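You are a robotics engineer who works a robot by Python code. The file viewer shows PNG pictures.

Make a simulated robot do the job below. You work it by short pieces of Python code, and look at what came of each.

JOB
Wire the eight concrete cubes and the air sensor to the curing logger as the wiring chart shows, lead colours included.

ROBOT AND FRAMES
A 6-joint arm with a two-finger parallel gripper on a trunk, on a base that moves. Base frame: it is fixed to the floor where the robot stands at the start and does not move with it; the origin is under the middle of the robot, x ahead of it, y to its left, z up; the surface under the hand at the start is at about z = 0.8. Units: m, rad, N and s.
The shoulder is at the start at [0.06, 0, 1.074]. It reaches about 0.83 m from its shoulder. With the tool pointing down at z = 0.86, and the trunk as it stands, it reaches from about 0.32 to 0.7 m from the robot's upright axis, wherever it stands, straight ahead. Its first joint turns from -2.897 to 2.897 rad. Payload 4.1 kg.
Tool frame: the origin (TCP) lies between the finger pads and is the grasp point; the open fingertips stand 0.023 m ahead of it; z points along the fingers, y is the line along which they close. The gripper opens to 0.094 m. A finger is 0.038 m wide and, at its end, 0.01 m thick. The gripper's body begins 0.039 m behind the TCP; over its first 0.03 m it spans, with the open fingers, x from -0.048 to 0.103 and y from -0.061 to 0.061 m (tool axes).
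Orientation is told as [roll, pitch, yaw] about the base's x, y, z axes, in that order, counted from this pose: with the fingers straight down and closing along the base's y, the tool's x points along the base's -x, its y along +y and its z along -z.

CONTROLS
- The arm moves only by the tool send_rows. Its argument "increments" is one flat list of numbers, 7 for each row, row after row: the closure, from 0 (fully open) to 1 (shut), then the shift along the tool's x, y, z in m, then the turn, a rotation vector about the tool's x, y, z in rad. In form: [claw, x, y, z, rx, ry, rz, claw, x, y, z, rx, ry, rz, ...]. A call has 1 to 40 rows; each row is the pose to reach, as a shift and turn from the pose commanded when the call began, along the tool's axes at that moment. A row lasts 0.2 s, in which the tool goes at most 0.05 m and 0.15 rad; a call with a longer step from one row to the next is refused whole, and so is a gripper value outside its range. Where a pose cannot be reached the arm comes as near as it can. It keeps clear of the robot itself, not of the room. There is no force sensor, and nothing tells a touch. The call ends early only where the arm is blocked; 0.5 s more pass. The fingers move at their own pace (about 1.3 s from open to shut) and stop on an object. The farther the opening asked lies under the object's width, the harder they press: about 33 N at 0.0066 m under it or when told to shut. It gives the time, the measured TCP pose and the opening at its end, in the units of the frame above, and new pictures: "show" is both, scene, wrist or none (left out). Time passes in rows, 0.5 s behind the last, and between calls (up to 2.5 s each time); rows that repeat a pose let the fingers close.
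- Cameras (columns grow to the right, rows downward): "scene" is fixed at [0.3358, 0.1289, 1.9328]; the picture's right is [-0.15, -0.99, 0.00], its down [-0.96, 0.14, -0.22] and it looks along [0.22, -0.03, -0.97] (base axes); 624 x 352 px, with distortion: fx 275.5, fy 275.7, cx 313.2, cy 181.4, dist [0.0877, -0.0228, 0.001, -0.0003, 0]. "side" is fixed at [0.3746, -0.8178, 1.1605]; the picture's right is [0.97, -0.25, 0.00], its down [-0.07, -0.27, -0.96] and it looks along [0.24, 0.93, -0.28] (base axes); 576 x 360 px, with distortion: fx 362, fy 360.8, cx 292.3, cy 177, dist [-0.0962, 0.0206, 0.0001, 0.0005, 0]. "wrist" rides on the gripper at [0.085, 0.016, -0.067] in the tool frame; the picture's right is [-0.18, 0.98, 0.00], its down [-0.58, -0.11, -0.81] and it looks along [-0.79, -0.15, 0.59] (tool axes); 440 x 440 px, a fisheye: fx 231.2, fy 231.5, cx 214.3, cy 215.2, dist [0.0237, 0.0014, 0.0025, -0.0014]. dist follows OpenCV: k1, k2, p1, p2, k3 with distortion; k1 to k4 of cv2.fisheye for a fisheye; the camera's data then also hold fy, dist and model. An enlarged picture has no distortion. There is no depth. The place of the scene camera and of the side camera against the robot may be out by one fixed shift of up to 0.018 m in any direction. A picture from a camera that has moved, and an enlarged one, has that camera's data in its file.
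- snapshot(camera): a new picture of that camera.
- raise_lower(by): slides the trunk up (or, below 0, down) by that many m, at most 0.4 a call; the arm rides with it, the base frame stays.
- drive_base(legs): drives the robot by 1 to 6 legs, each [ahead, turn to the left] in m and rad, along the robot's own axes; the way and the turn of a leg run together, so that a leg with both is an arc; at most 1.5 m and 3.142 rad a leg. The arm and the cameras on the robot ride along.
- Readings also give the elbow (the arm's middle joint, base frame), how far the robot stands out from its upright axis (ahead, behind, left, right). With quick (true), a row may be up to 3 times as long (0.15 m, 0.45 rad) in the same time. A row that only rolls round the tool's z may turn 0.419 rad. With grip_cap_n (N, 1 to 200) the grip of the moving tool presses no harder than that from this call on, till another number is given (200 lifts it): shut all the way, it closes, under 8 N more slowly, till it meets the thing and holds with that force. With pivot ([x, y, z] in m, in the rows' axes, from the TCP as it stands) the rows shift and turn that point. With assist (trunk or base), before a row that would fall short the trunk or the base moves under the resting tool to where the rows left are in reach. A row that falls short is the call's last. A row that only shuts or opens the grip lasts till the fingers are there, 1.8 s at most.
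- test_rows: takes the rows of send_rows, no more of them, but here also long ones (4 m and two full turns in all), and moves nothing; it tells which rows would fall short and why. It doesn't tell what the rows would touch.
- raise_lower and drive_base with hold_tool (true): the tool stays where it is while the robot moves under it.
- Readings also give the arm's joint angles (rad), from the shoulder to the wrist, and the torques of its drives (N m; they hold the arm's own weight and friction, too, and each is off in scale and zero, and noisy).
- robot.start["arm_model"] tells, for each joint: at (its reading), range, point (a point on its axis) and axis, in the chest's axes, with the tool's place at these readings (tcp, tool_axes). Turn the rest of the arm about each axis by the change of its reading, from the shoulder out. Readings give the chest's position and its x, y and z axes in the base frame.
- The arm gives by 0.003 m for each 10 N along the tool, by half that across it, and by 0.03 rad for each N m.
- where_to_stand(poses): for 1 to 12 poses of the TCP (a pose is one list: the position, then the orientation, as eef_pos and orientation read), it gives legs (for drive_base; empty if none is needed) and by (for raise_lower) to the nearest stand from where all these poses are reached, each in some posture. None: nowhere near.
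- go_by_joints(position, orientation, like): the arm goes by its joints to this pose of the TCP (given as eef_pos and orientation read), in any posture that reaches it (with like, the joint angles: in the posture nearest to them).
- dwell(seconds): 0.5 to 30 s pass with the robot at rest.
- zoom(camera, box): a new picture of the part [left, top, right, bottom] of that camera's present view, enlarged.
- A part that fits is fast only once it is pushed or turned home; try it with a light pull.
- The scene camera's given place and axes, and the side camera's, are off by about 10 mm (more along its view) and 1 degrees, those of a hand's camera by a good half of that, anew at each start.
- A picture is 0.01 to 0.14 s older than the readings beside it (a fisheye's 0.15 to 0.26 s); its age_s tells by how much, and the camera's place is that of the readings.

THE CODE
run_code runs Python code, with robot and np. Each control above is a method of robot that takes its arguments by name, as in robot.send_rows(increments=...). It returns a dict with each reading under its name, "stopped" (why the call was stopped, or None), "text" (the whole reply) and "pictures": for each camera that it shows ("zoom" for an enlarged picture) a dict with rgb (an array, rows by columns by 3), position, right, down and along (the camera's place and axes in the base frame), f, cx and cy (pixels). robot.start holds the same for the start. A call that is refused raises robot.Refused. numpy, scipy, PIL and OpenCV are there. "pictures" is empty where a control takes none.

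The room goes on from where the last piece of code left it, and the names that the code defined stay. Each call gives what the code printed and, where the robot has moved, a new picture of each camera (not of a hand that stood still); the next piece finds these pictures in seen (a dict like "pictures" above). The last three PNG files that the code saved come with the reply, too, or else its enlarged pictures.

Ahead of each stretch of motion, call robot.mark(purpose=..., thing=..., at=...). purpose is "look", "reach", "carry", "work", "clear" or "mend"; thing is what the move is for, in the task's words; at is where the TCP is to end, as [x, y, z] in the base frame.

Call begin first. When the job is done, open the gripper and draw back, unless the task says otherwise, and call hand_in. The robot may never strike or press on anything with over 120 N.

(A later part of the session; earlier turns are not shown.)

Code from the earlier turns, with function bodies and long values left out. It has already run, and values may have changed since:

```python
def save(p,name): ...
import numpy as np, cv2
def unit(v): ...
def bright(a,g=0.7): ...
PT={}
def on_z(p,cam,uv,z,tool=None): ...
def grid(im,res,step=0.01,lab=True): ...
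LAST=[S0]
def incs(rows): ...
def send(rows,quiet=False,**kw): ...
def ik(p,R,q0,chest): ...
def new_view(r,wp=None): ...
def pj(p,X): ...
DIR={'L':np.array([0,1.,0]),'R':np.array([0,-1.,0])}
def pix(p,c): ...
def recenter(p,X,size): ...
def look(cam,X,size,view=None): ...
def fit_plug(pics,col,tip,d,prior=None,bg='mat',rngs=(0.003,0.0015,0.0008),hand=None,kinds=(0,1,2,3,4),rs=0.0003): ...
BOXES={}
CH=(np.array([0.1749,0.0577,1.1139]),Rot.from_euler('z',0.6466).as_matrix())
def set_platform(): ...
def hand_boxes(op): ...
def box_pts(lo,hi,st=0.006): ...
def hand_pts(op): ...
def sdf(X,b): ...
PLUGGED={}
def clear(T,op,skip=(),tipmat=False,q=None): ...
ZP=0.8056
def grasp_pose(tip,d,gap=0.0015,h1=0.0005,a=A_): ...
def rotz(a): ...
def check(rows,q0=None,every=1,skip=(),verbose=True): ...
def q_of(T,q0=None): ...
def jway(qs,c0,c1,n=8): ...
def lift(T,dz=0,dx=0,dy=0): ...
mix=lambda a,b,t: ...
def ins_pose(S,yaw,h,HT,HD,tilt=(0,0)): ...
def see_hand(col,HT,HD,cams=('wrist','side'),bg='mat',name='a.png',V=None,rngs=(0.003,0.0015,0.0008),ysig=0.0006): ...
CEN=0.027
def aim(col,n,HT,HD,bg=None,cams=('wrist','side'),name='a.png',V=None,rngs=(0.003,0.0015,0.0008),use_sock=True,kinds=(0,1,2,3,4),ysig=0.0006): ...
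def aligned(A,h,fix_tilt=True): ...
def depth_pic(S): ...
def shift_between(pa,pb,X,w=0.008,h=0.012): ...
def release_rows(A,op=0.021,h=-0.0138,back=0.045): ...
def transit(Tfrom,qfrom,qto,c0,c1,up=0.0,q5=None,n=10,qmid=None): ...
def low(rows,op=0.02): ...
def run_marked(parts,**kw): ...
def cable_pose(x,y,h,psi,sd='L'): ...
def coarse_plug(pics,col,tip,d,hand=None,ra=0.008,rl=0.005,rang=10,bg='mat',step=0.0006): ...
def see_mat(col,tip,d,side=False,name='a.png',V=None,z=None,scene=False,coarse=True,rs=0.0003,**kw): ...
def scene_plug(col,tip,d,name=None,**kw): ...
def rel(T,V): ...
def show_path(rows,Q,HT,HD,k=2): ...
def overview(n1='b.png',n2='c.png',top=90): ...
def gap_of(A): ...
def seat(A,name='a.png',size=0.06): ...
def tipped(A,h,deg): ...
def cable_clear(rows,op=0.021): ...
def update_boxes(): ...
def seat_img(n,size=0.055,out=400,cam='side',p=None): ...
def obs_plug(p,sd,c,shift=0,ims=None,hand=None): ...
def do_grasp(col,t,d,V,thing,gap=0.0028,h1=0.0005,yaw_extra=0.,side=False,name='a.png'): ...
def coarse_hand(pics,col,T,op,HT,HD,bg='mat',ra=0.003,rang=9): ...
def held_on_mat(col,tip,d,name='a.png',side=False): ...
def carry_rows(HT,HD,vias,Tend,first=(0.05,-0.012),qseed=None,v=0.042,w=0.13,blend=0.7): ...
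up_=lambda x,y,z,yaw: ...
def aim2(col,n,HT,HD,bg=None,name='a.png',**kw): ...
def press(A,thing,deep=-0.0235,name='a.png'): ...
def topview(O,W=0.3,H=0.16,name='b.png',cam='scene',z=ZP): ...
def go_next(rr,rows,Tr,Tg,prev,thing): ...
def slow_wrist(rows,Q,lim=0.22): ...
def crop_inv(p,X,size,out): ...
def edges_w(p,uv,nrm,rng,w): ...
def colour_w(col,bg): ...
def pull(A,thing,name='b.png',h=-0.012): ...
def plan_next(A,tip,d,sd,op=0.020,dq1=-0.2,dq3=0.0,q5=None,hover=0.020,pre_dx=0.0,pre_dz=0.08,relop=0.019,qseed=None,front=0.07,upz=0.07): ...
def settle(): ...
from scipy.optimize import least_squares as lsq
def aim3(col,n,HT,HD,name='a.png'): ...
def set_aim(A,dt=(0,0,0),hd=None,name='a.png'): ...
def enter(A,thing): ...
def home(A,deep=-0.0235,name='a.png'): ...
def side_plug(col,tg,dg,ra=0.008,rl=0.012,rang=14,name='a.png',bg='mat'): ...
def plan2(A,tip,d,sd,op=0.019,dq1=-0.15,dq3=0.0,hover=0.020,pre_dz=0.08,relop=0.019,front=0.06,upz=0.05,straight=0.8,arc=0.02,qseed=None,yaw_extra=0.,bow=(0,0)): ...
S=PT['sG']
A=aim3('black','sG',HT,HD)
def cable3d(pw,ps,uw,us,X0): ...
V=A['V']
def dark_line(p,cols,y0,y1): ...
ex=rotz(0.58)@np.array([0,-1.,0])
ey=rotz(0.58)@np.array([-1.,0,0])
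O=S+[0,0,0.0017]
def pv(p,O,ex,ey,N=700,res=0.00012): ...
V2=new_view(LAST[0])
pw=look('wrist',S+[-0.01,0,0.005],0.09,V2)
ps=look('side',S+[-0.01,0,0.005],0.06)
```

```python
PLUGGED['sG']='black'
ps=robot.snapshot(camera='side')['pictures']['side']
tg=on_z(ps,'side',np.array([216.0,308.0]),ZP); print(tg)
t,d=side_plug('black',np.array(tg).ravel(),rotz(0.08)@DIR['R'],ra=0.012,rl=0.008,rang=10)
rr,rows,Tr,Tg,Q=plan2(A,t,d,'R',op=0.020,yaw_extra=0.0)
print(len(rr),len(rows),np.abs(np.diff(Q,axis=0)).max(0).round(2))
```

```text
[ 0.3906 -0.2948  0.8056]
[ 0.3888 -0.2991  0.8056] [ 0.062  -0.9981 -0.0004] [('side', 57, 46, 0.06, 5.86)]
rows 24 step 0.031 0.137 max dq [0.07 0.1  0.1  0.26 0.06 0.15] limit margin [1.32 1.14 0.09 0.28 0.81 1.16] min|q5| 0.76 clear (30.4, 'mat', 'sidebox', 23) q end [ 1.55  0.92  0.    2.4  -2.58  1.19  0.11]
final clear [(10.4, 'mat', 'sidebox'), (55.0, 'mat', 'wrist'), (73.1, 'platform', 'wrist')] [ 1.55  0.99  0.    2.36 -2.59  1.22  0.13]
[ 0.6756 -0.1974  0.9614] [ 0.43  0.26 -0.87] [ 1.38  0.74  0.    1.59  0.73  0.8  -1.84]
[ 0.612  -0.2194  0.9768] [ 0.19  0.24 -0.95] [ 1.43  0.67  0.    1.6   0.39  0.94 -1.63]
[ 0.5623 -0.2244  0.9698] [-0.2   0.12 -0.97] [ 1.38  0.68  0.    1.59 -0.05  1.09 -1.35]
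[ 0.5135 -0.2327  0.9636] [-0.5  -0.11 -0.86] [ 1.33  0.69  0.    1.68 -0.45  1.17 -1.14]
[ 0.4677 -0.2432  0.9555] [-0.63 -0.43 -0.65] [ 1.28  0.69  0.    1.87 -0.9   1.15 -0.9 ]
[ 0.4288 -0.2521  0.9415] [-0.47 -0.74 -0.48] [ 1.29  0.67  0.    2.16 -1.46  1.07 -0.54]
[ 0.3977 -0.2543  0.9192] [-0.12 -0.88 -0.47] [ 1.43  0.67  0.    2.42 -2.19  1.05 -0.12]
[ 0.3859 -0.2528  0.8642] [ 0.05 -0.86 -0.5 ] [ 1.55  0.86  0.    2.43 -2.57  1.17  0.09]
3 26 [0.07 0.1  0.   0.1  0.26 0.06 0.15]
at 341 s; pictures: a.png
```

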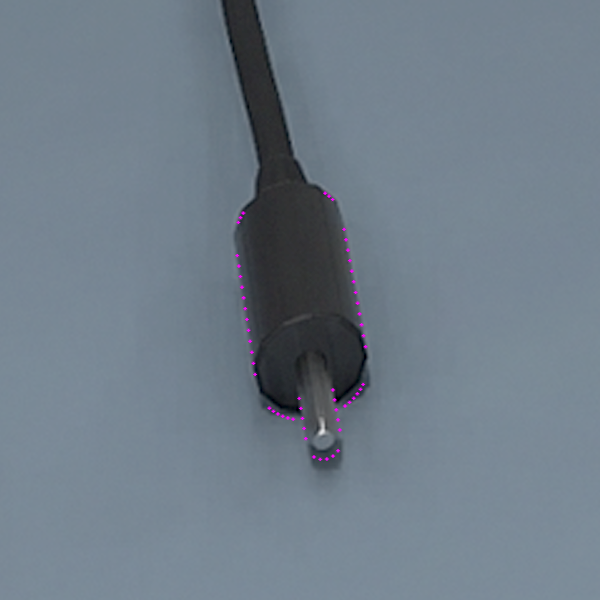

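```python
t=t-0.0015*d
rr,rows,Tr,Tg,Q=plan2(A,t,d,'R',op=0.020,pre_dz=0.06,arc=0.025)
go_next(rr,rows,Tr,Tg,'black plug in cube G','black lead, free plug')
settle()
t,d,V=see_mat('black',t,d,side=False)
save(np.hstack([seat_img('sG'),seat_img('sH')]),'b.png')
```

```text
rows 24 step 0.031 0.137 max dq [0.07 0.08 0.1  0.25 0.06 0.15] limit margin [1.32 1.14 0.11 0.28 0.8  1.16] min|q5| 0.76 clear (30.4, 'mat', 'sidebox', 23) q end [ 1.54  0.92  0.    2.4  -2.58  1.2   0.11]
final clear [(10.4, 'mat', 'sidebox'), (55.0, 'mat', 'wrist'), (71.8, 'platform', 'wrist')] [ 1.54  0.99  0.    2.36 -2.58  1.22  0.13]
[ 0.6763 -0.1969  0.9607] [ 0.43  0.26 -0.87] [ 1.37  0.74  0.    1.59  0.74  0.79 -1.84]
[ 0.6135 -0.219   0.9763] [ 0.2   0.25 -0.95] [ 1.43  0.68  0.    1.6   0.4   0.94 -1.64]
[ 0.5653 -0.2233  0.9681] [-0.19  0.14 -0.97] [ 1.39  0.7   0.    1.58 -0.02  1.11 -1.36]
[ 0.5174 -0.2309  0.96  ] [-0.51 -0.07 -0.86] [ 1.33  0.72  0.    1.64 -0.41  1.2  -1.16]
[ 0.4728 -0.2408  0.9499] [-0.65 -0.37 -0.66] [ 1.28  0.72  0.    1.82 -0.83  1.19 -0.93]
[ 0.4343 -0.25    0.9334] [-0.54 -0.69 -0.48] [ 1.27  0.72  0.    2.08 -1.35  1.11 -0.6 ]
[ 0.4032 -0.2534  0.9081] [-0.21 -0.87 -0.45] [ 1.38  0.73  0.    2.35 -2.04  1.08 -0.17]
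[ 0.386  -0.2513  0.8636] [ 0.05 -0.86 -0.5 ] [ 1.54  0.86  0.    2.43 -2.57  1.17  0.09]
t 342.2 rows 3 pos [ 0.695  -0.1867  0.9324] err mm [ 1.5 -0.1  0.8] rot err deg [0.08 0.21 0.09] open 0.0191 
  q [1.339, 0.815, 0.0, 1.55, 0.764, 0.754, -1.841] tau [0.02, -17.59, 0.25, -7.04, 0.31, 0.16, -0.06] chest z 1.1145
t 347.8 rows 26 pos [ 0.386  -0.252   0.8502] err mm [ 0.2 -0.7  1.7] rot err deg [0.24 0.07 0.08] open 0.0201 
  q [1.548, 0.909, 0.0, 2.402, -2.578, 1.185, 0.103] tau [-0.35, -13.72, 0.42, -0.61, 0.15, 1.06, -0.05] chest z 1.1145
tip [ 0.3886 -0.297   0.8056] dir [ 0.0626 -0.998  -0.001 ] [('wrist', 36, 32, 0.05, 5.83)] 
 in tool: tip [-15.6   0.5  61.1] dir [ 0.5011 -0.0021  0.8654] pose-cmd [ 0.6 -0.8  1.3]
at 348 s; pictures: scene, wrist, side, a.png, b.png
```

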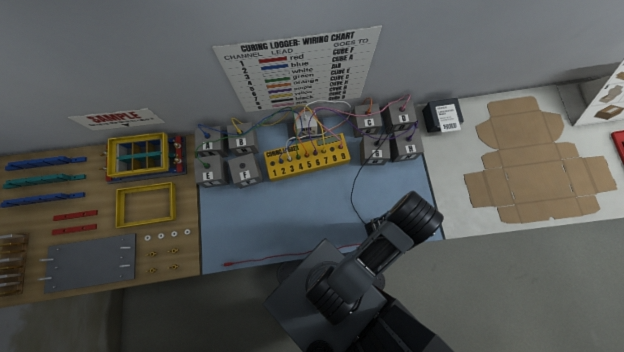

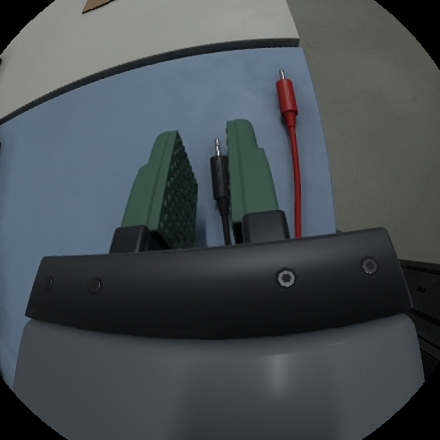

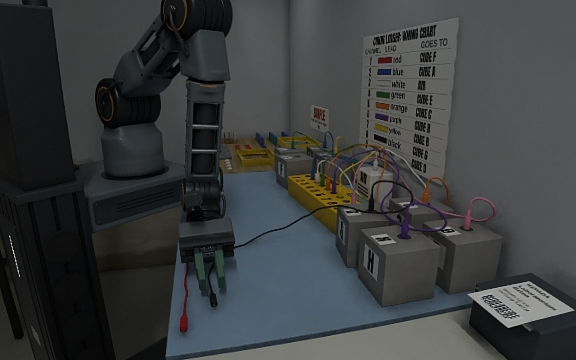

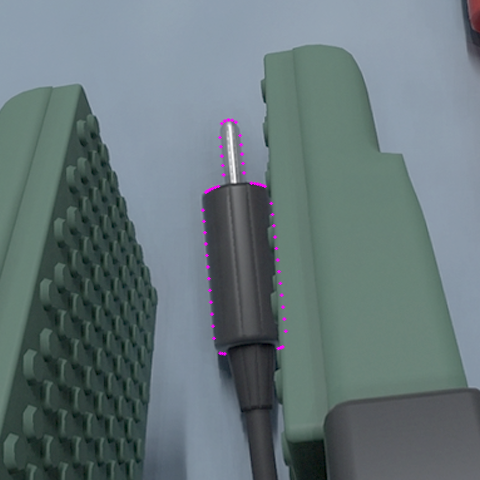

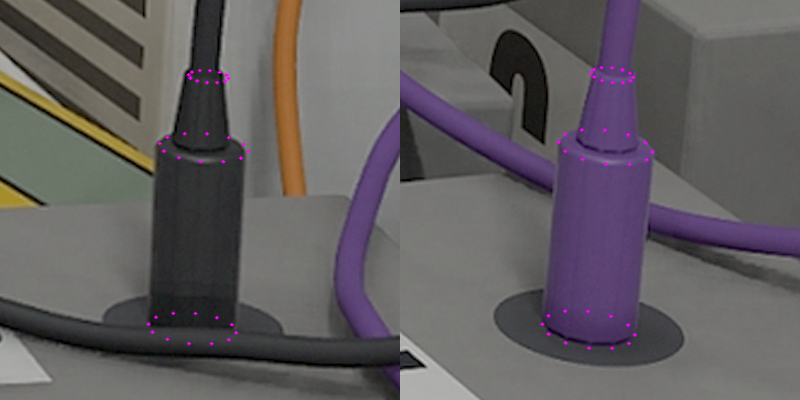

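```python
HT,HD=do_grasp('black',t,d,V,'black lead, free plug',gap=0.0036)
HD0=unit([0.5,0.5*HD[1],0.866])
for yaw in (0.18,0.25):
    T_=ins_pose(PT['s8'],yaw,-0.014,HT,HD0); print(yaw,clear(T_,0.018,skip=['s8']),q_of(T_,[0.9,0.6,0,2.0,-1.6*np.sign(yaw),-0.3,1.3*np.sign(yaw)]).round(2))
Th=ins_pose(PT['s8'],0.22,0.012,HT,HD0)
rows,Q=carry_rows(HT,HD0,[(0.2,0.10,0.0),up_(0.62,-0.15,1.16,-0.25),up_(0.73,-0.07,1.22,0.1),up_(0.785,-0.015,1.17,0.22),up_(0.748,-0.003,1.04,0.22),up_(0.733,-0.002,0.96,0.22)],Th,first=(0.045,0.008),v=0.044,w=0.135)
show_path(rows,Q,HT,HD0,2); print(len(rows),np.abs(np.diff(Q,axis=0)).max(0).round(2))
```

```text
clear [(10.4, 'mat', 'sidebox'), (55.0, 'mat', 'wrist'), (70.8, 'platform', 'wrist')]
t 350.2 rows 6 pos [ 0.3857 -0.2501  0.8304] err mm [ 0.5 -0.6  2.9] rot err deg [ 0.12  0.15 -0.05] open 0.01 
  q [1.545, 0.988, 0.0, 2.365, -2.583, 1.222, 0.127] tau [0.04, -13.67, 0.39, -0.63, 0.1, 1.01, -0.12] chest z 1.1144
[('wrist', 20, 13, 0.1, 5.96)] in tool: tip [ 2.9  0.6 52.7] dir [0.5008 0.0203 0.8653] gap 3.4 pose-cmd [-0.1 -1.2  2. ]
0.18 [(3.6, 'logger', 'tip+'), (10.3, 's9', 'fin-'), (11.2, 's7', 'tip+')] [ 0.93  0.7   0.    1.97 -1.53 -0.22  1.12]
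0.25 [(3.6, 'logger', 'tip+'), (9.7, 's9', 'fin-'), (10.9, 's7', 'tip+')] [ 0.94  0.71  0.    1.95 -1.64 -0.26  1.16]
rows 37 step 0.044 0.135 max dq [0.07 0.12 0.12 0.23 0.12 0.24] limit margin [1.32 1.07 0.14 0.28 0.78 1.23] min|q5| 0.25 clear (22.6, 's9', 'tip-', 36) q end [ 0.94  0.63  0.    1.97  1.32  0.25 -1.77]
[ 0.388 -0.297  0.806] [ 0.05 -1.    0.  ] [ 1.54  0.99  0.    2.37 -2.58  1.23  0.13]
[ 0.397 -0.3    0.85 ] [ 0.04 -1.    0.01] [ 1.51  0.82  0.    2.42 -2.51  1.14  0.06]
[ 0.414 -0.318  0.924] [-0.11 -0.99  0.05] [ 1.42  0.59  0.    2.38 -2.18  0.99 -0.15]
[ 0.419 -0.317  0.973] [-0.32 -0.95 -0.  ] [ 1.37  0.44  0.    2.31 -1.8   0.91 -0.3 ]
[ 0.426 -0.303  0.998] [-0.49 -0.86 -0.13] [ 1.34  0.33  0.    2.25 -1.48  0.87 -0.38]
[ 0.439 -0.284  1.014] [-0.58 -0.76 -0.29] [ 1.32  0.25  0.    2.19 -1.18  0.84 -0.43]
[ 0.461 -0.261  1.028] [-0.61 -0.64 -0.48] [ 1.31  0.19  0.    2.14 -0.91  0.82 -0.47]
[ 0.49  -0.237  1.044] [-0.57 -0.5  -0.66] [ 1.3   0.13  0.    2.08 -0.64  0.81 -0.5 ]
[ 0.524 -0.212  1.067] [-0.46 -0.36 -0.81] [ 1.29  0.08  0.    2.03 -0.37  0.8  -0.52]
[ 0.562 -0.187  1.097] [-0.3  -0.21 -0.93] [ 1.29  0.03  0.    1.98 -0.12  0.8  -0.53]
[ 0.601 -0.162  1.138] [-0.11 -0.07 -0.99] [ 1.29 -0.01  0.    1.92  0.13  0.8  -0.54]
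[ 0.654 -0.126  1.178] [-0. -0. -1.] [ 1.21  0.02  0.    1.79  0.26  0.86 -0.55]
[ 0.719 -0.077  1.208] [ 0. -0. -1.] [ 1.08  0.15  0.    1.55  0.28  0.98 -0.59]
[ 0.77  -0.029  1.178] [-0. -0. -1.] [ 0.96  0.28  0.    1.48  0.29  0.94 -0.63]
[ 0.766 -0.009  1.104] [-0.  0. -1.] [ 0.93  0.3   0.    1.67  0.36  0.73 -0.72]
[ 0.745 -0.003  1.02 ] [-0. -0. -1.] [ 0.93  0.34  0.    1.88  0.51  0.5  -0.9 ]
[ 0.733 -0.002  0.935] [-0. -0. -1.] [ 0.94  0.48  0.    1.98  0.85  0.32 -1.28]
[ 0.732 -0.002  0.882] [-0. -0. -1.] [ 0.94  0.61  0.    1.98  1.24  0.25 -1.68]
[ 0.732 -0.002  0.872] [-0.  0. -1.] [ 0.94  0.63  0.    1.97  1.32  0.25 -1.77]
37 [0.07 0.12 0.   0.12 0.23 0.12 0.24]
at 350 s; pictures: scene, wrist, side, a.png
```

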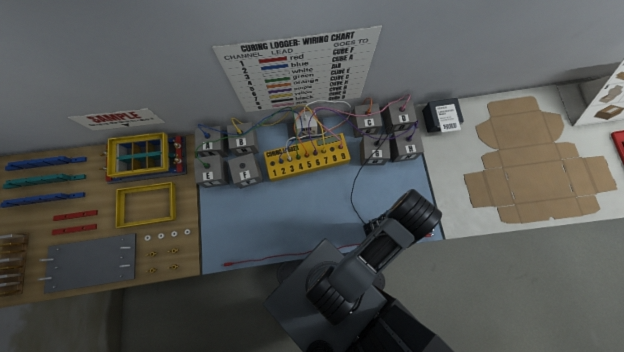

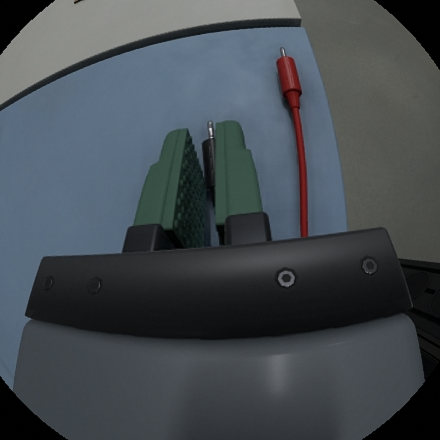

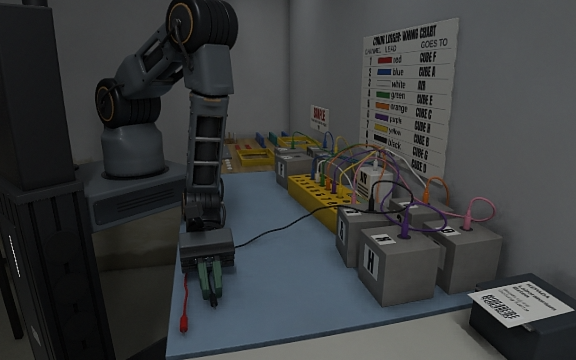

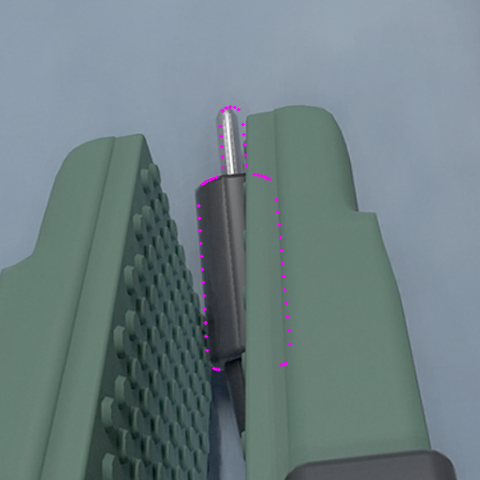

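```python
robot.mark(purpose='carry',thing='black plug to logger channel 8',at=list(map(float,Th[0])))
send(rows); settle()
HT=np.array([0.0033,0,0.0522]); HD=unit([0.499,0,0.866])
A=aim3('black','s8',HT,HD)
overview()
```

```text
t 357.9 rows 37 pos [ 0.7083 -0.0066  0.9198] err mm [-0.5  0.4  1. ] rot err deg [-0.06  0.2   0.  ] open 0.01 
  q [0.937, 0.63, 0.0, 1.974, 1.288, 0.246, -1.737] tau [-0.29, -15.47, 0.43, -6.03, 0.14, 0.02, -0.11] chest z 1.1144
socket n 72 r 9.99 rms 0.15 view shift [0.2 0.  0.3]
tip-socket mm [-0.88 -1.43 13.16] dir [-0.0044 -0.0176 -0.9998] [('wrist', 20, 19, 0.04, 5.83), ('side', 33, 32, 0.05, 5.79)] 
 in tool: tip [ 3.6 -0.3 52. ] dir [ 0.5033 -0.0063  0.8641] pose-cmd [ 0.  -0.3  0.9]
gap 3.2
at 358 s; pictures: scene, wrist, side, a.png, b.png, c.png
```

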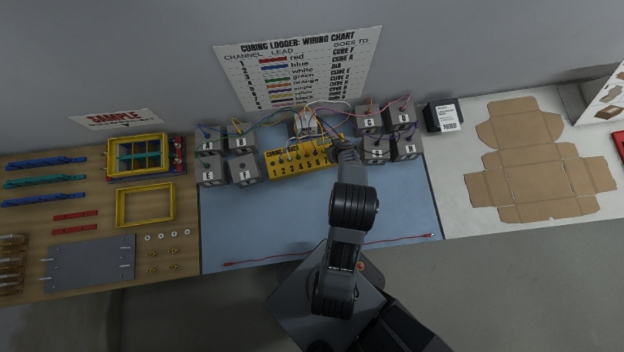

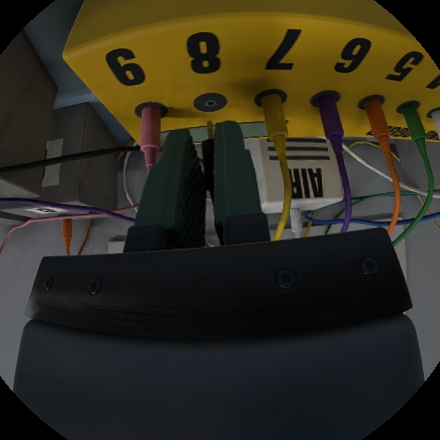

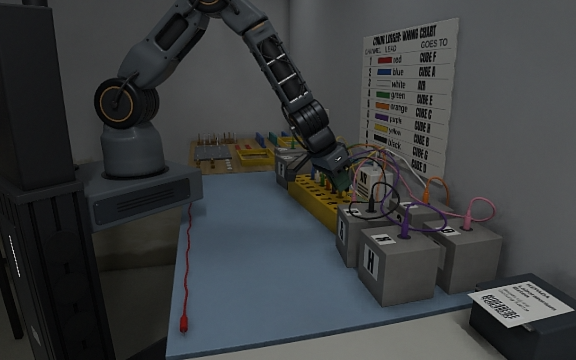

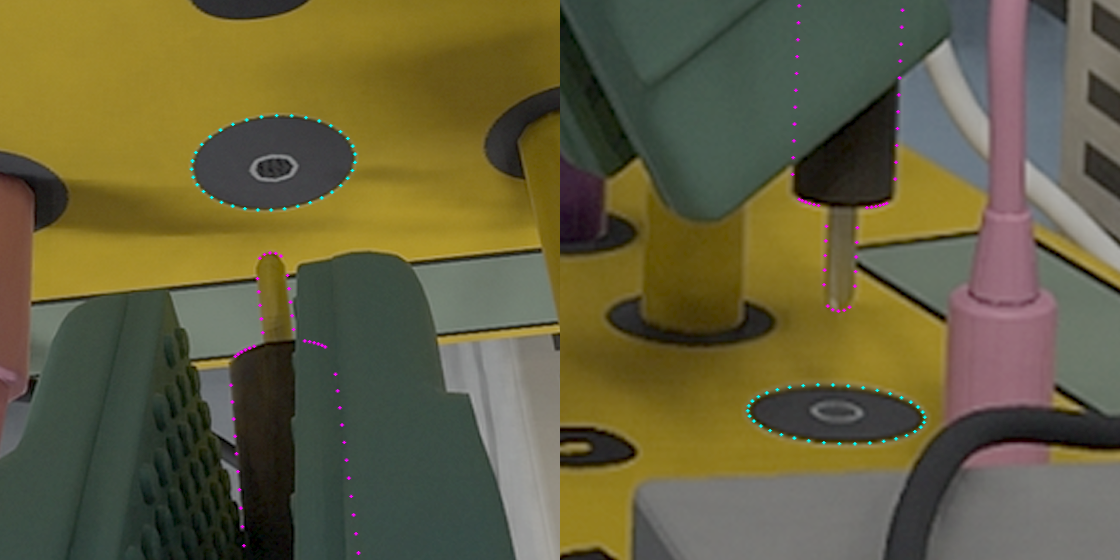

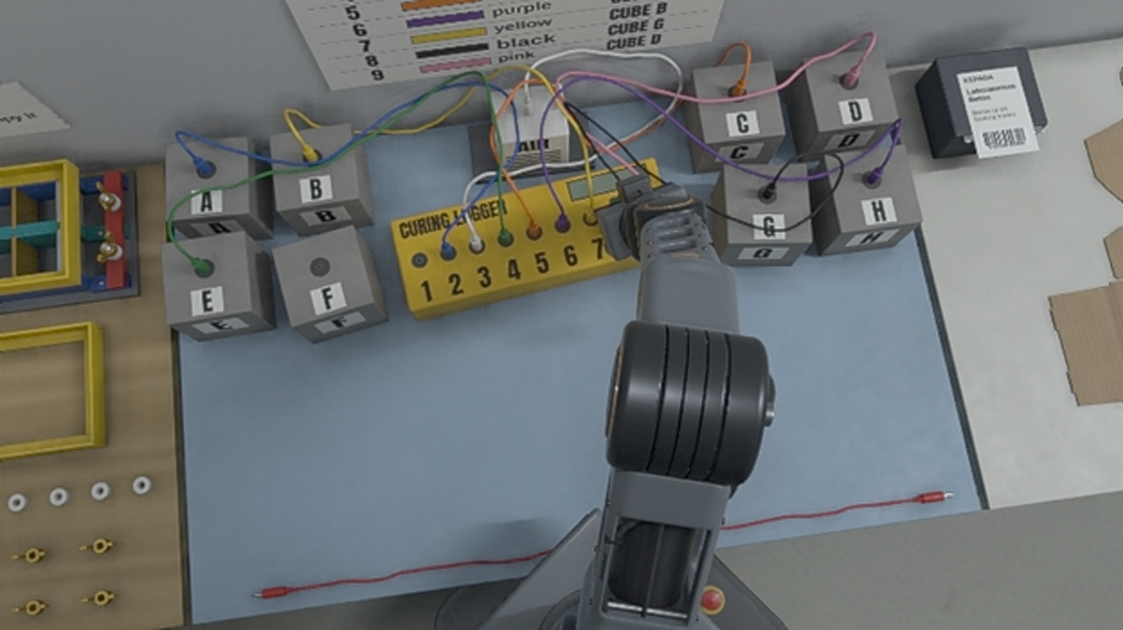

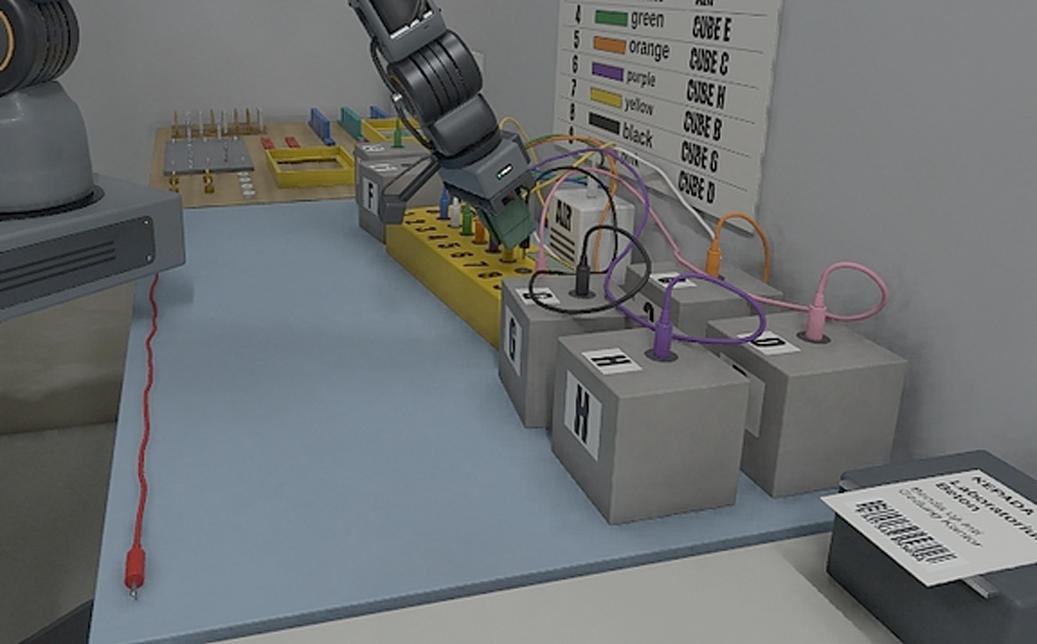

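```python
if press(A,'black plug in channel 8',deep=-0.0225):
    pull(A,'black plug in channel 8'); print(shift_between(A['pa'],A['pc'],PT[A['n']]+[0,0,0.001]))
```

```text
t 359.9 rows 6 pos [ 0.7096 -0.0057  0.9006] err mm [0.1 0.6 2.1] rot err deg [ 0.17 -0.1   0.01] open 0.01 
  q [0.944, 0.686, 0.0, 1.962, 1.48, 0.264, -1.929] tau [0.48, -14.19, 0.35, -5.44, 0.0, -0.19, -0.02] chest z 1.1145
lag at entry 1.2
t 361.0 rows 5 pos [ 0.7092 -0.0067  0.8928] err mm [-0.3 -0.4  9.8] rot err deg [ 0.27 -1.01  0.06] open 0.0099 
  q [0.946, 0.714, 0.0, 1.958, 1.618, 0.269, -2.07] tau [1.14, -8.4, 0.15, -1.97, -0.15, -0.77, -0.08] chest z 1.1141
tip by hand pose, rel socket [  1.1   0.2 -13.8]
t 362.0 rows 4 pos [ 0.7096 -0.0065  0.8933] err mm [ 0.1 -0.2 -0.2] rot err deg [ 0.11  0.18 -0.11] open 0.0099 
  q [0.942, 0.705, 0.0, 1.955, 1.524, 0.257, -1.97] tau [-0.16, -18.53, 0.47, -6.73, 0.22, 0.28, -0.12] chest z 1.1123
tip by hand pose, rel socket [  0.6  -0.1 -13.3]
rose in pull 0.5
(array([-0.5,  0. ]), 0.99)
at 362 s; pictures: scene, wrist, side, a.png, b.png
```

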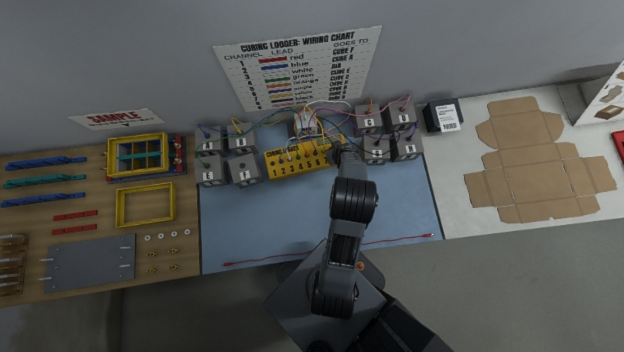

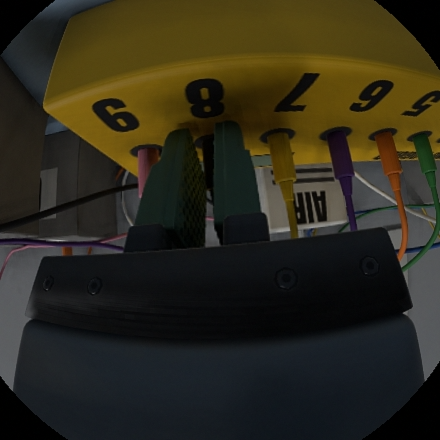

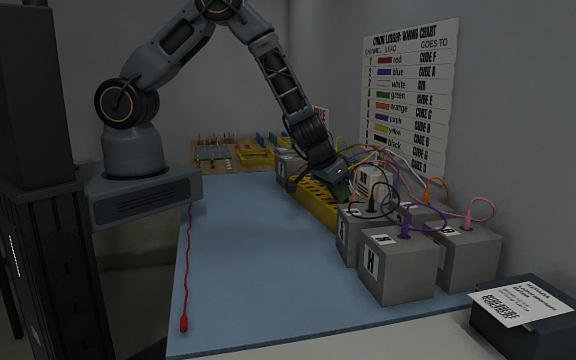

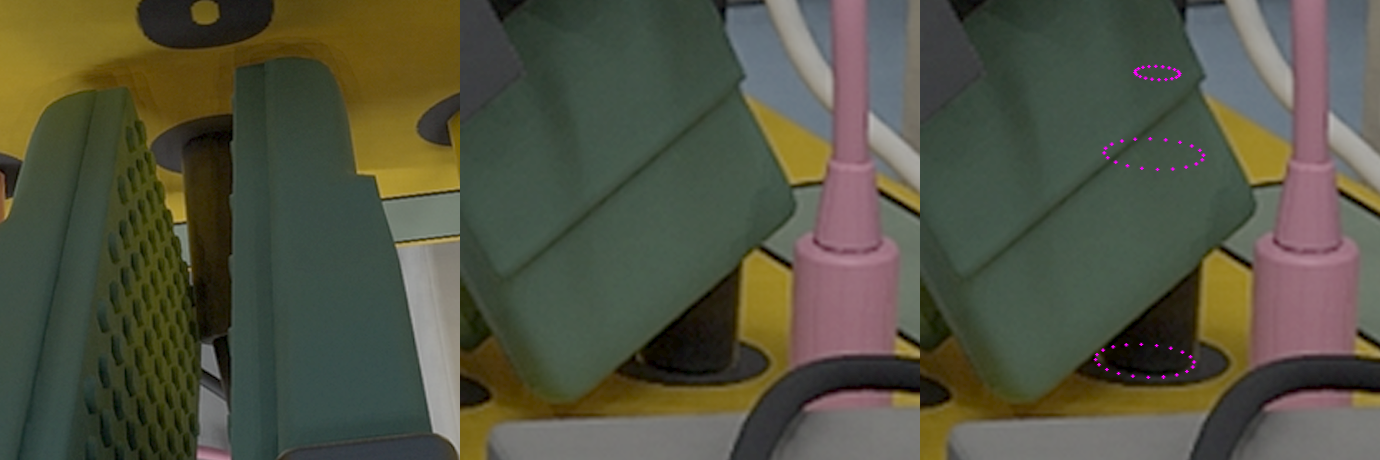

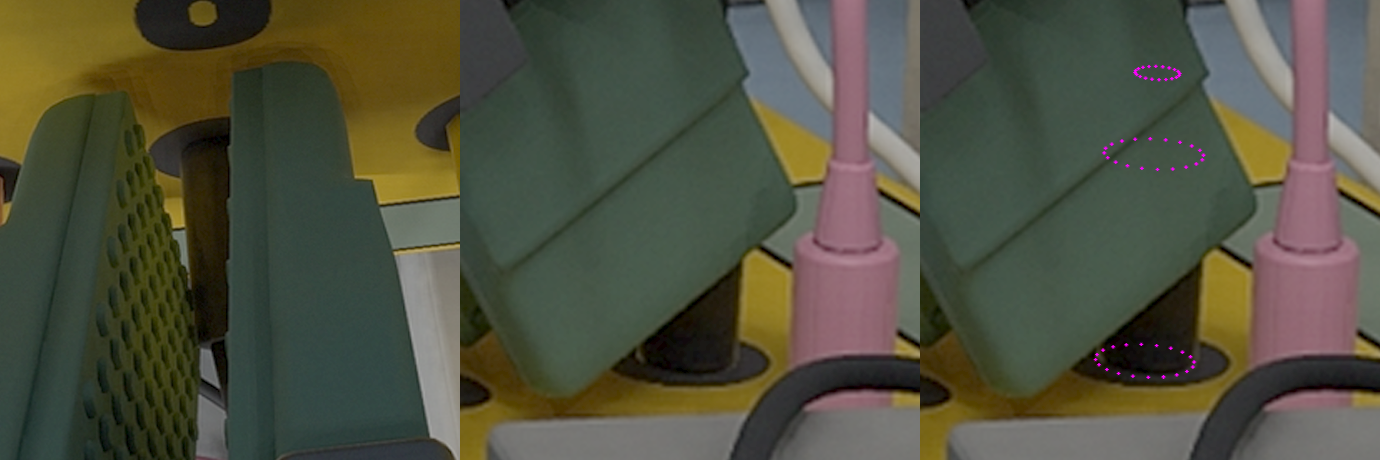

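```python
PLUGGED['s8']='black'
t,d=scene_plug('red',PT['pRred']+CEN*DIR['R'],DIR['R'],'a.png',ra=0.004,rl=0.004,rang=6)
print(BOXES['platform'])
for tip,a in (((0.338,0.495),0),((0.345,0.485),-0.1),((0.345,0.47),-0.06),((0.35,0.45),0.0),((0.352,0.487),-0.24)):
    dd=rotz(a)@DIR['L']; Tg=grasp_pose(np.array([*tip,ZP]),dd,gap=0.003)
    for h in (0,0.05):
        T_=lift(Tg,h); q,e=ik(T_[0],T_[1],[-0.45,0.9,0,2.35,2.6,1.2,-0.1],CH); print(tip,a,h,q.round(2),round(e,5),clear(T_,0.02,q=q))
rr,rows,Tr,Tg,Q=plan2(A,t,d,'R',op=0.021,relop=0.018,front=0.07,upz=0.06,pre_dz=0.06,arc=0.02,bow=(0.0,-0.04),straight=0.8)
```

```text
red scene: tip [ 0.3402 -0.3521  0.8056] dir [ 0.0014 -1.     -0.0003] [('scene', 42, 38, 0.1, 5.37)]
(array([0.1508, 0.0896, 0.9049]), array([[ 0.7981, -0.6025,  0.    ],
       [ 0.6025,  0.7981,  0.    ],
       [ 0.    ,  0.    ,  1.    ]]), array([0.182, 0.152, 0.037]))
(0.338, 0.495) 0 0 [-0.4   1.    0.    2.4   2.67  1.27 -0.13] 0.0 [(10.4, 'mat', 'sidebox'), (29.3, 'platform', 'wrist'), (55.0, 'mat', 'wrist')]
(0.338, 0.495) 0 0.05 [-0.4   0.8   0.    2.5   2.66  1.19 -0.08] 0.0 [(32.7, 'platform', 'wrist'), (60.4, 'mat', 'sidebox'), (71.7, 'platform', 'flange')]
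(0.345, 0.485) -0.1 0 [-0.44  1.01  0.    2.43  2.8   1.33 -0.12] 0.0 [(10.4, 'mat', 'sidebox'), (13.6, 'platform', 'wrist'), (55.0, 'mat', 'wrist')]
(0.345, 0.485) -0.1 0.05 [-0.44  0.81  0.    2.54  2.79  1.24 -0.08] 0.0 [(17.6, 'platform', 'wrist'), (59.0, 'platform', 'flange'), (60.4, 'mat', 'sidebox')]
(0.345, 0.47) -0.06 0 [-0.37  1.02  0.    2.46  2.7   1.35 -0.16] 0.0 [(10.4, 'mat', 'sidebox'), (10.5, 'platform', 'wrist'), (54.7, 'platform', 'flange')]
(0.345, 0.47) -0.06 0.05 [-0.37  0.81  0.    2.57  2.69  1.26 -0.12] 0.0 [(14.7, 'platform', 'wrist'), (54.7, 'platform', 'flange'), (60.4, 'mat', 'sidebox')]
(0.35, 0.45) 0.0 0 [-0.24  1.02  0.    2.47  2.54  1.34 -0.23] 0.0 [(10.4, 'mat', 'sidebox'), (11.8, 'platform', 'wrist'), (54.2, 'platform', 'flange')]
(0.35, 0.45) 0.0 0.05 [-0.24  0.81  0.    2.58  2.53  1.25 -0.17] 0.0 [(15.9, 'platform', 'wrist'), (54.2, 'platform', 'flange'), (60.4, 'mat', 'sidebox')]
(0.352, 0.487) -0.24 0 [-0.53  1.01  0.    2.44  3.01  1.36 -0.05] 0.0 [(1.2, 'platform', 'wrist'), (10.4, 'mat', 'sidebox'), (51.1, 'platform', 'flange')]
(0.352, 0.487) -0.24 0.05 [-0.53  0.81  0.    2.55  3.01  1.26 -0.03] 0.0 [(6.0, 'platform', 'wrist'), (51.1, 'platform', 'flange'), (60.4, 'mat', 'sidebox')]
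rows 23 step 0.036 0.137 max dq [0.09 0.11 0.09 0.3  0.1  0.17] limit margin [1.09 1.14 0.19 0.14 0.87 1.03] min|q5| 0.26 clear (20.7, 's9', 'tip-', 0) q end [ 1.77  0.91  0.    2.32 -2.72  1.14  0.05]
final clear [(10.4, 'mat', 'sidebox'), (55.0, 'mat', 'wrist'), (93.2, 'platform', 'wrist')] [ 1.77  0.99  0.    2.28 -2.73  1.17  0.06]
[ 0.6891 -0.0112  0.9226] [ 0.49  0.12 -0.86] [ 0.97  0.59  0.    2.04  1.42  0.27 -1.89]
[ 0.607  -0.0609  0.9487] [ 0.34  0.17 -0.93] [ 1.16  0.44  0.    2.15  0.8   0.45 -1.6 ]
[ 0.5442 -0.1239  0.9414] [-0.02  0.14 -0.99] [ 1.29  0.5   0.    2.03  0.15  0.72 -1.33]
[ 0.4864 -0.1779  0.9341] [-0.35 -0.04 -0.93] [ 1.33  0.57  0.    1.97 -0.34  0.89 -1.17]
[ 0.4335 -0.2274  0.9263] [-0.53 -0.34 -0.78] [ 1.36  0.63  0.    2.03 -0.85  0.93 -0.95]
[ 0.3874 -0.2704  0.9144] [-0.46 -0.66 -0.6 ] [ 1.44  0.68  0.    2.19 -1.54  0.91 -0.57]
[ 0.3511 -0.2991  0.8954] [-0.14 -0.85 -0.51] [ 1.66  0.74  0.    2.36 -2.4   1.   -0.1 ]
[ 0.3402 -0.3057  0.851 ] [ 0.   -0.87 -0.5 ] [ 1.77  0.91  0.    2.33 -2.72  1.13  0.04]
at 362 s; pictures: a.png
```

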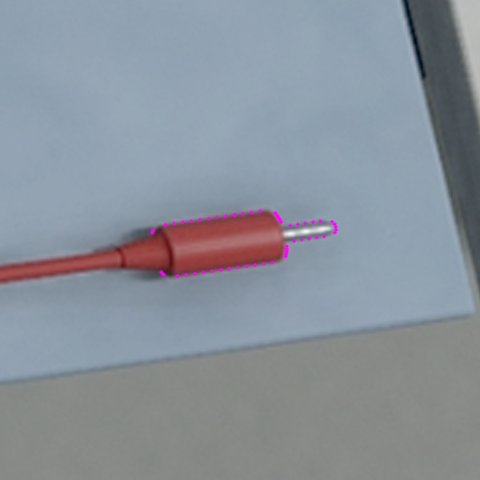

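```python
t,d=scene_plug('red',PT['pLred']+CEN*DIR['L'],DIR['L'],'a.png',ra=0.004,rl=0.004,rang=6)
rr,rows,Tr,Tg,Q=plan2(A,t,d,'L',op=0.021,dq1=-0.3,dq3=0.0,relop=0.018,front=0.08,upz=0.07,pre_dz=0.05,straight=0.0,yaw_extra=0.02)
print(len(rr),len(rows),np.abs(np.diff(Q,axis=0)).max(0).round(2))
print([ (clear((p,R),0.021,q=q)[0]) for (c,p,R),q in list(zip(rows[2:],Q[1:]))[::2]])
r_=robot.test_rows(increments=incs(rr+rows+[(rows[-1][0],*lift(Tg,0.01)),(rows[-1][0],*Tg)])); print(r_['text'][:900])
```

```text
red scene: tip [0.3377 0.495  0.8056] dir [-0.0013  1.     -0.0001] [('scene', 42, 37, 0.07, 5.47)]
rows 24 step 0.042 0.135 max dq [0.08 0.11 0.1  0.1  0.05 0.1 ] limit margin [1.85 1.14 0.08 0.22 0.77 1.03] min|q5| 0.26 clear (19.7, 's9', 'tip-', 0) q end [-0.39  0.92  0.    2.44  2.64  1.23 -0.12]
final clear [(10.4, 'mat', 'sidebox'), (32.0, 'platform', 'wrist'), (55.0, 'mat', 'wrist')] [-0.39  1.    0.    2.39  2.64  1.26 -0.14]
[ 0.6906 -0.0107  0.922 ] [ 0.49  0.12 -0.86] [ 0.96  0.6   0.    2.04  1.42  0.27 -1.89]
[0.6386 0.0262 0.9652] [ 0.49  0.22 -0.84] [ 0.96  0.38  0.    2.25  1.4   0.37 -1.75]
[0.6349 0.1482 0.9715] [ 0.45  0.45 -0.77] [ 0.73  0.38  0.    2.3   1.62  0.51 -1.46]
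[0.6033 0.2561 0.9711] [ 0.36  0.64 -0.68] [ 0.5   0.4   0.    2.34  1.83  0.65 -1.18]
[0.5504 0.3434 0.9628] [ 0.24  0.77 -0.59] [ 0.27  0.46  0.    2.38  2.03  0.78 -0.9 ]
[0.482  0.4073 0.9442] [ 0.13  0.85 -0.51] [ 0.04  0.55  0.    2.42  2.24  0.92 -0.62]
[0.4034 0.443  0.9128] [ 0.04  0.87 -0.49] [-0.19  0.67  0.    2.46  2.45  1.06 -0.33]
[0.3398 0.4486 0.8627] [-0.02  0.87 -0.5 ] [-0.39  0.87  0.    2.46  2.63  1.21 -0.11]
3 26 [0.08 0.11 0.   0.1  0.1  0.05 0.1 ]
[(17.7, 's8', 'tip-'), (74.4, 's8', 'tip-'), (73.5, 's6', 'tip-'), (70.7, 's4', 'tip-'), (78.5, 's2', 'tip-'), (56.0, 'F', 'tip-'), (76.3, 'F', 'tip-'), (99.4, 'F', 'tip+'), (112.4, 'mat', 'body'), (83.7, 'platform', 'wrist'), (44.8, 'platform', 'wrist'), (32.0, 'platform', 'wrist')]
every row is in reach
at 362 s; pictures: scene, wrist, side, a.png
```

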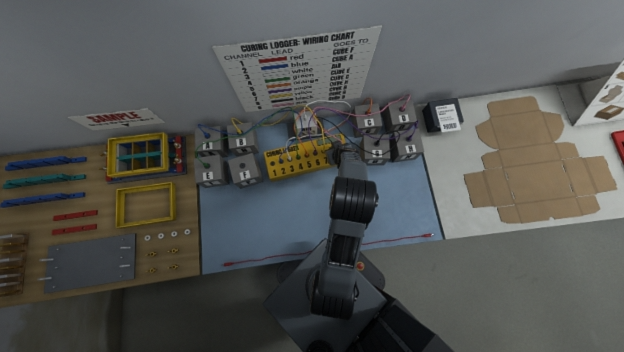

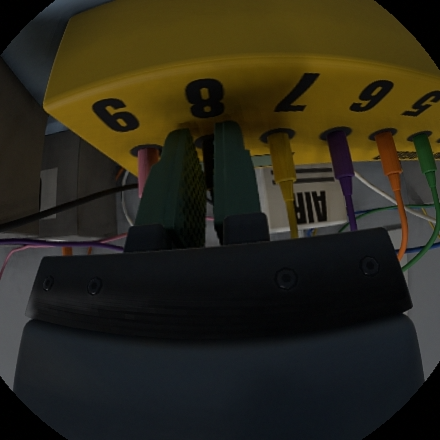

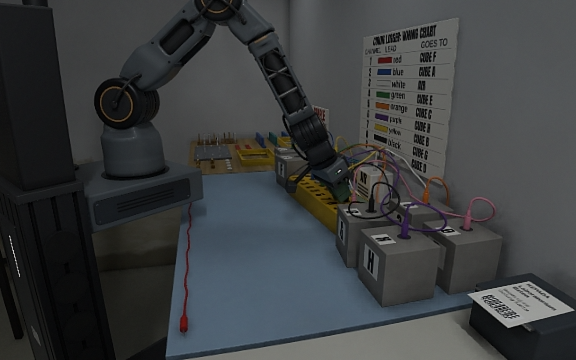

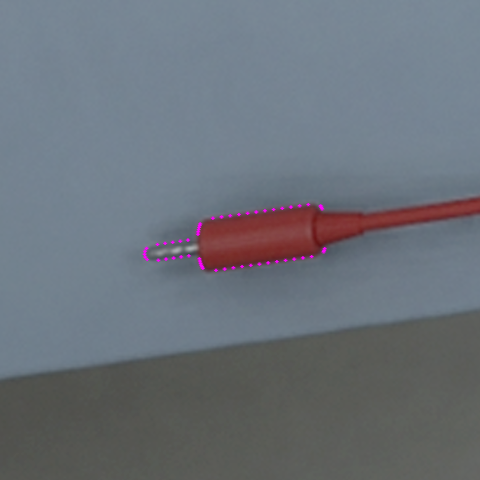

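```python
go_next(rr,rows,Tr,Tg,'black plug in channel 8','red lead, left plug')
settle()
t,d,V=see_mat('red',t,d)
save(np.hstack([seat_img('s7'),seat_img('s8'),seat_img('s9')]),'b.png')
pc=look('scene',np.array([0.31,0.28,0.9]),0.3); save(cv2.resize(bright(pc['rgb'],0.6),None,fx=1.6,fy=1.6),'c.png')
```

```text
t 362.8 rows 3 pos [ 0.7094 -0.0067  0.8928] err mm [-0.1 -0.4  1.1] rot err deg [ 0.01  0.16 -0.17] open 0.018 
  q [0.941, 0.707, 0.0, 1.953, 1.522, 0.257, -1.969] tau [0.16, -15.59, 0.48, -5.13, 0.18, 0.23, -0.15] chest z 1.1125
t 368.3 rows 26 pos [0.3382 0.4482 0.8484] err mm [ 0.2 -0.4 -0.1] rot err deg [0.16 0.03 0.02] open 0.0201 
  q [-0.387, 0.918, 0.0, 2.44, 2.634, 1.236, -0.12] tau [-0.1, -12.86, 0.36, -0.89, -0.16, 1.01, -0.13] chest z 1.1125
tip [0.3392 0.4945 0.8056] dir [0.0023 1.     0.0004] [('wrist', 36, 33, 0.05, 5.78)] 
 in tool: tip [-13.6   2.1  62.4] dir [0.4996 0.0245 0.8659] pose-cmd [ 0.2 -1.5  0. ]
at 369 s; pictures: scene, wrist, side, a.png, b.png, c.png
```

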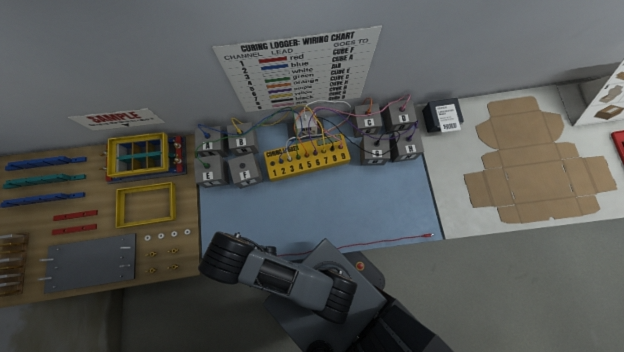

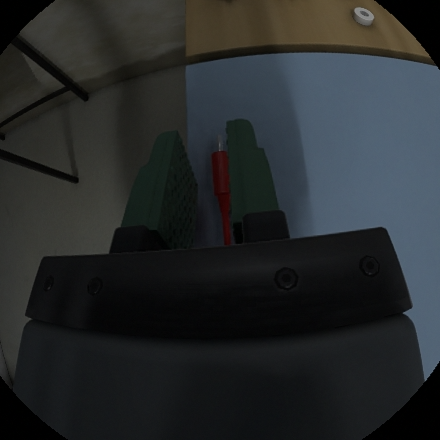

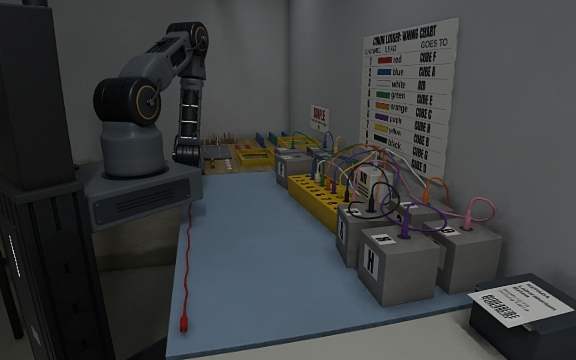

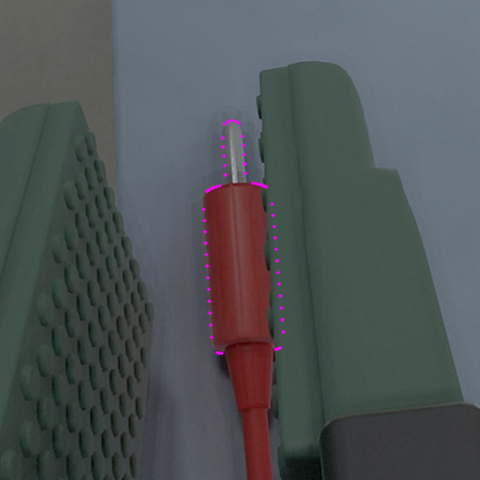

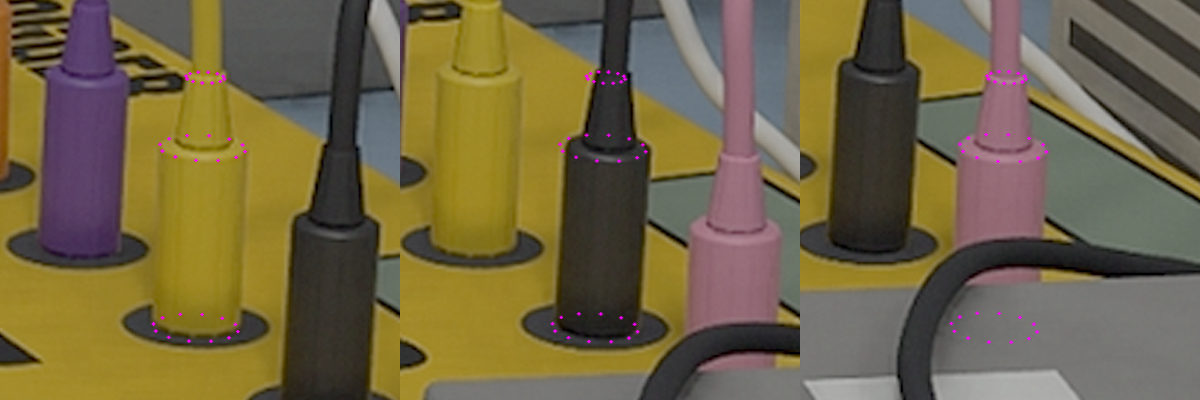

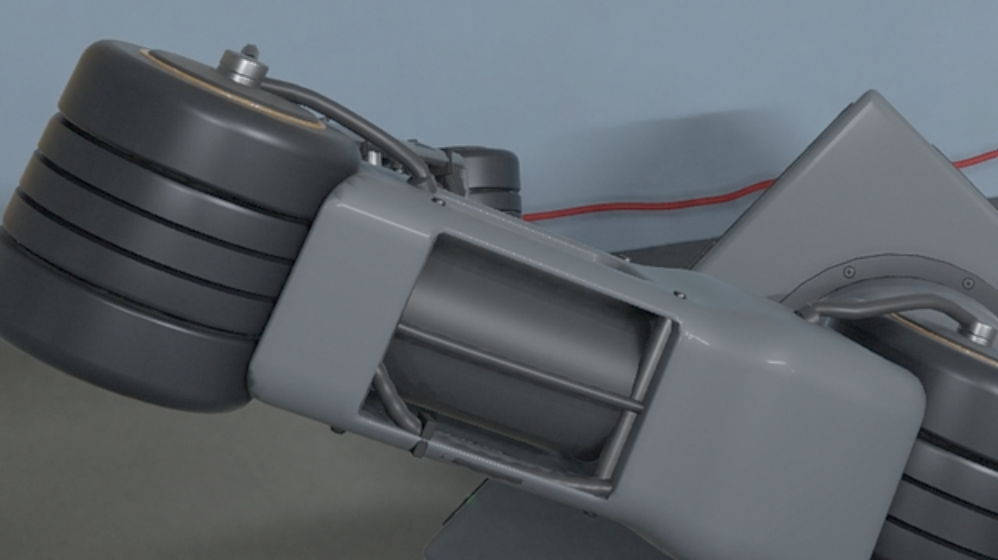

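```python
HT,HD=do_grasp('red',t,d,V,'red lead, left plug',gap=0.003,yaw_extra=0.01)
HD0=unit([0.5,0.5*HD[1],0.866])
Th=ins_pose(PT['sF'],0.0,0.012,HT,HD0)
print(clear(ins_pose(PT['sF'],0.0,-0.014,HT,HD0),0.02,skip=['sF']))
rows,Q=carry_rows(HT,HD0,[(0.11,0.15,-0.02),up_(0.635,0.365,0.99,0.1),up_(0.69,0.362,0.975,0.02)],Th,first=(0.04,0.015))
show_path(rows,Q,HT,HD0,2); print(len(rows),np.abs(np.diff(Q,axis=0)).max(0).round(2))
print([ (clear((p,R),0.011,q=q)[0]) for (c,p,R),q in list(zip(rows,Q[1:]))[::2]])
```

```text
clear [(10.4, 'mat', 'sidebox'), (30.9, 'platform', 'wrist'), (55.0, 'mat', 'wrist')]
t 370.8 rows 6 pos [0.3397 0.448  0.8287] err mm [ 0.6 -1.1  0.3] rot err deg [ 0.1  -0.03  0.24] open 0.01 
  q [-0.393, 0.995, 0.0, 2.4, 2.656, 1.269, -0.136] tau [0.08, -13.15, 0.35, -0.22, -0.17, 0.94, -0.12] chest z 1.1125
[('wrist', 21, 19, 0.04, 5.78)] in tool: tip [ 3.3  0.7 52.2] dir [0.4982 0.0188 0.8669] gap 3.2 pose-cmd [ 0.3 -2.1  0.3]
[(3.4, 'F', 'tip+'), (59.3, 'E', 'fin+'), (70.2, 'B', 'tip+')]
rows 27 step 0.033 0.133 max dq [0.09 0.09 0.09 0.24 0.09 0.11] limit margin [2.47 1.06 0.14 0.21 0.74 1.59] min|q5| 0.4 clear (29.5, 'F', 'tip+', 26) q end [ 0.01  0.61  0.    1.83 -0.89  0.4   1.41]
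[0.34  0.496 0.808] [0. 1. 0.] [-0.39  0.99  0.    2.4   2.66  1.26 -0.13]
[0.359 0.498 0.845] [-0.02  1.    0.01] [-0.31  0.84  0.    2.43  2.53  1.16 -0.07]
[0.377 0.5   0.884] [-0.21  0.98 -0.  ] [-0.16  0.71  0.    2.36  2.08  1.01  0.14]
[0.375 0.479 0.894] [-0.43  0.9  -0.1 ] [-0.09  0.63  0.    2.29  1.67  0.91  0.32]
[0.381 0.447 0.892] [-0.59  0.77 -0.25] [-0.06  0.57  0.    2.24  1.3   0.83  0.47]
[0.402 0.415 0.888] [-0.66  0.62 -0.43] [-0.05  0.52  0.    2.2   0.95  0.76  0.6 ]
[0.436 0.385 0.888] [-0.66  0.45 -0.6 ] [-0.04  0.48  0.    2.16  0.63  0.7   0.73]
[0.479 0.363 0.896] [-0.58  0.3  -0.76] [-0.04  0.43  0.    2.13  0.31  0.65  0.84]
[0.528 0.353 0.914] [-0.44  0.17 -0.88] [-0.05  0.39  0.    2.09 -0.    0.59  0.95]
[0.577 0.352 0.942] [-0.26  0.07 -0.96] [-0.06  0.36  0.    2.06 -0.31  0.54  1.06]
[0.624 0.361 0.977] [-0.07  0.01 -1.  ] [-0.06  0.33  0.    2.02 -0.61  0.49  1.17]
[0.684 0.362 0.965] [-0.  0. -1.] [-0.    0.47  0.    1.88 -0.73  0.47  1.23]
[0.699 0.361 0.922] [-0.  0. -1.] [ 0.01  0.59  0.    1.83 -0.85  0.42  1.37]
[0.699 0.361 0.912] [-0. -0. -1.] [ 0.01  0.61  0.    1.83 -0.89  0.4   1.41]
27 [0.09 0.09 0.   0.09 0.24 0.09 0.11]
[(12.8, 'mat', 'sidebox'), (49.4, 'mat', 'sidebox'), (87.9, 'mat', 'sidebox'), (109.0, 'mat', 'sidebox'), (124.6, 'mat', 'sidebox'), (138.9, 'mat', 'mount-'), (129.9, 'F', 'sidebox'), (120.2, 'F', 'sidebox'), (91.4, 'F', 'tip+'), (86.3, 'F', 'tip+'), (102.1, 'F', 'tip+'), (82.6, 'F', 'tip+'), (39.3, 'F', 'tip+'), (29.4, 'F', 'tip+')]
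at 371 s; pictures: scene, wrist, side, a.png
```

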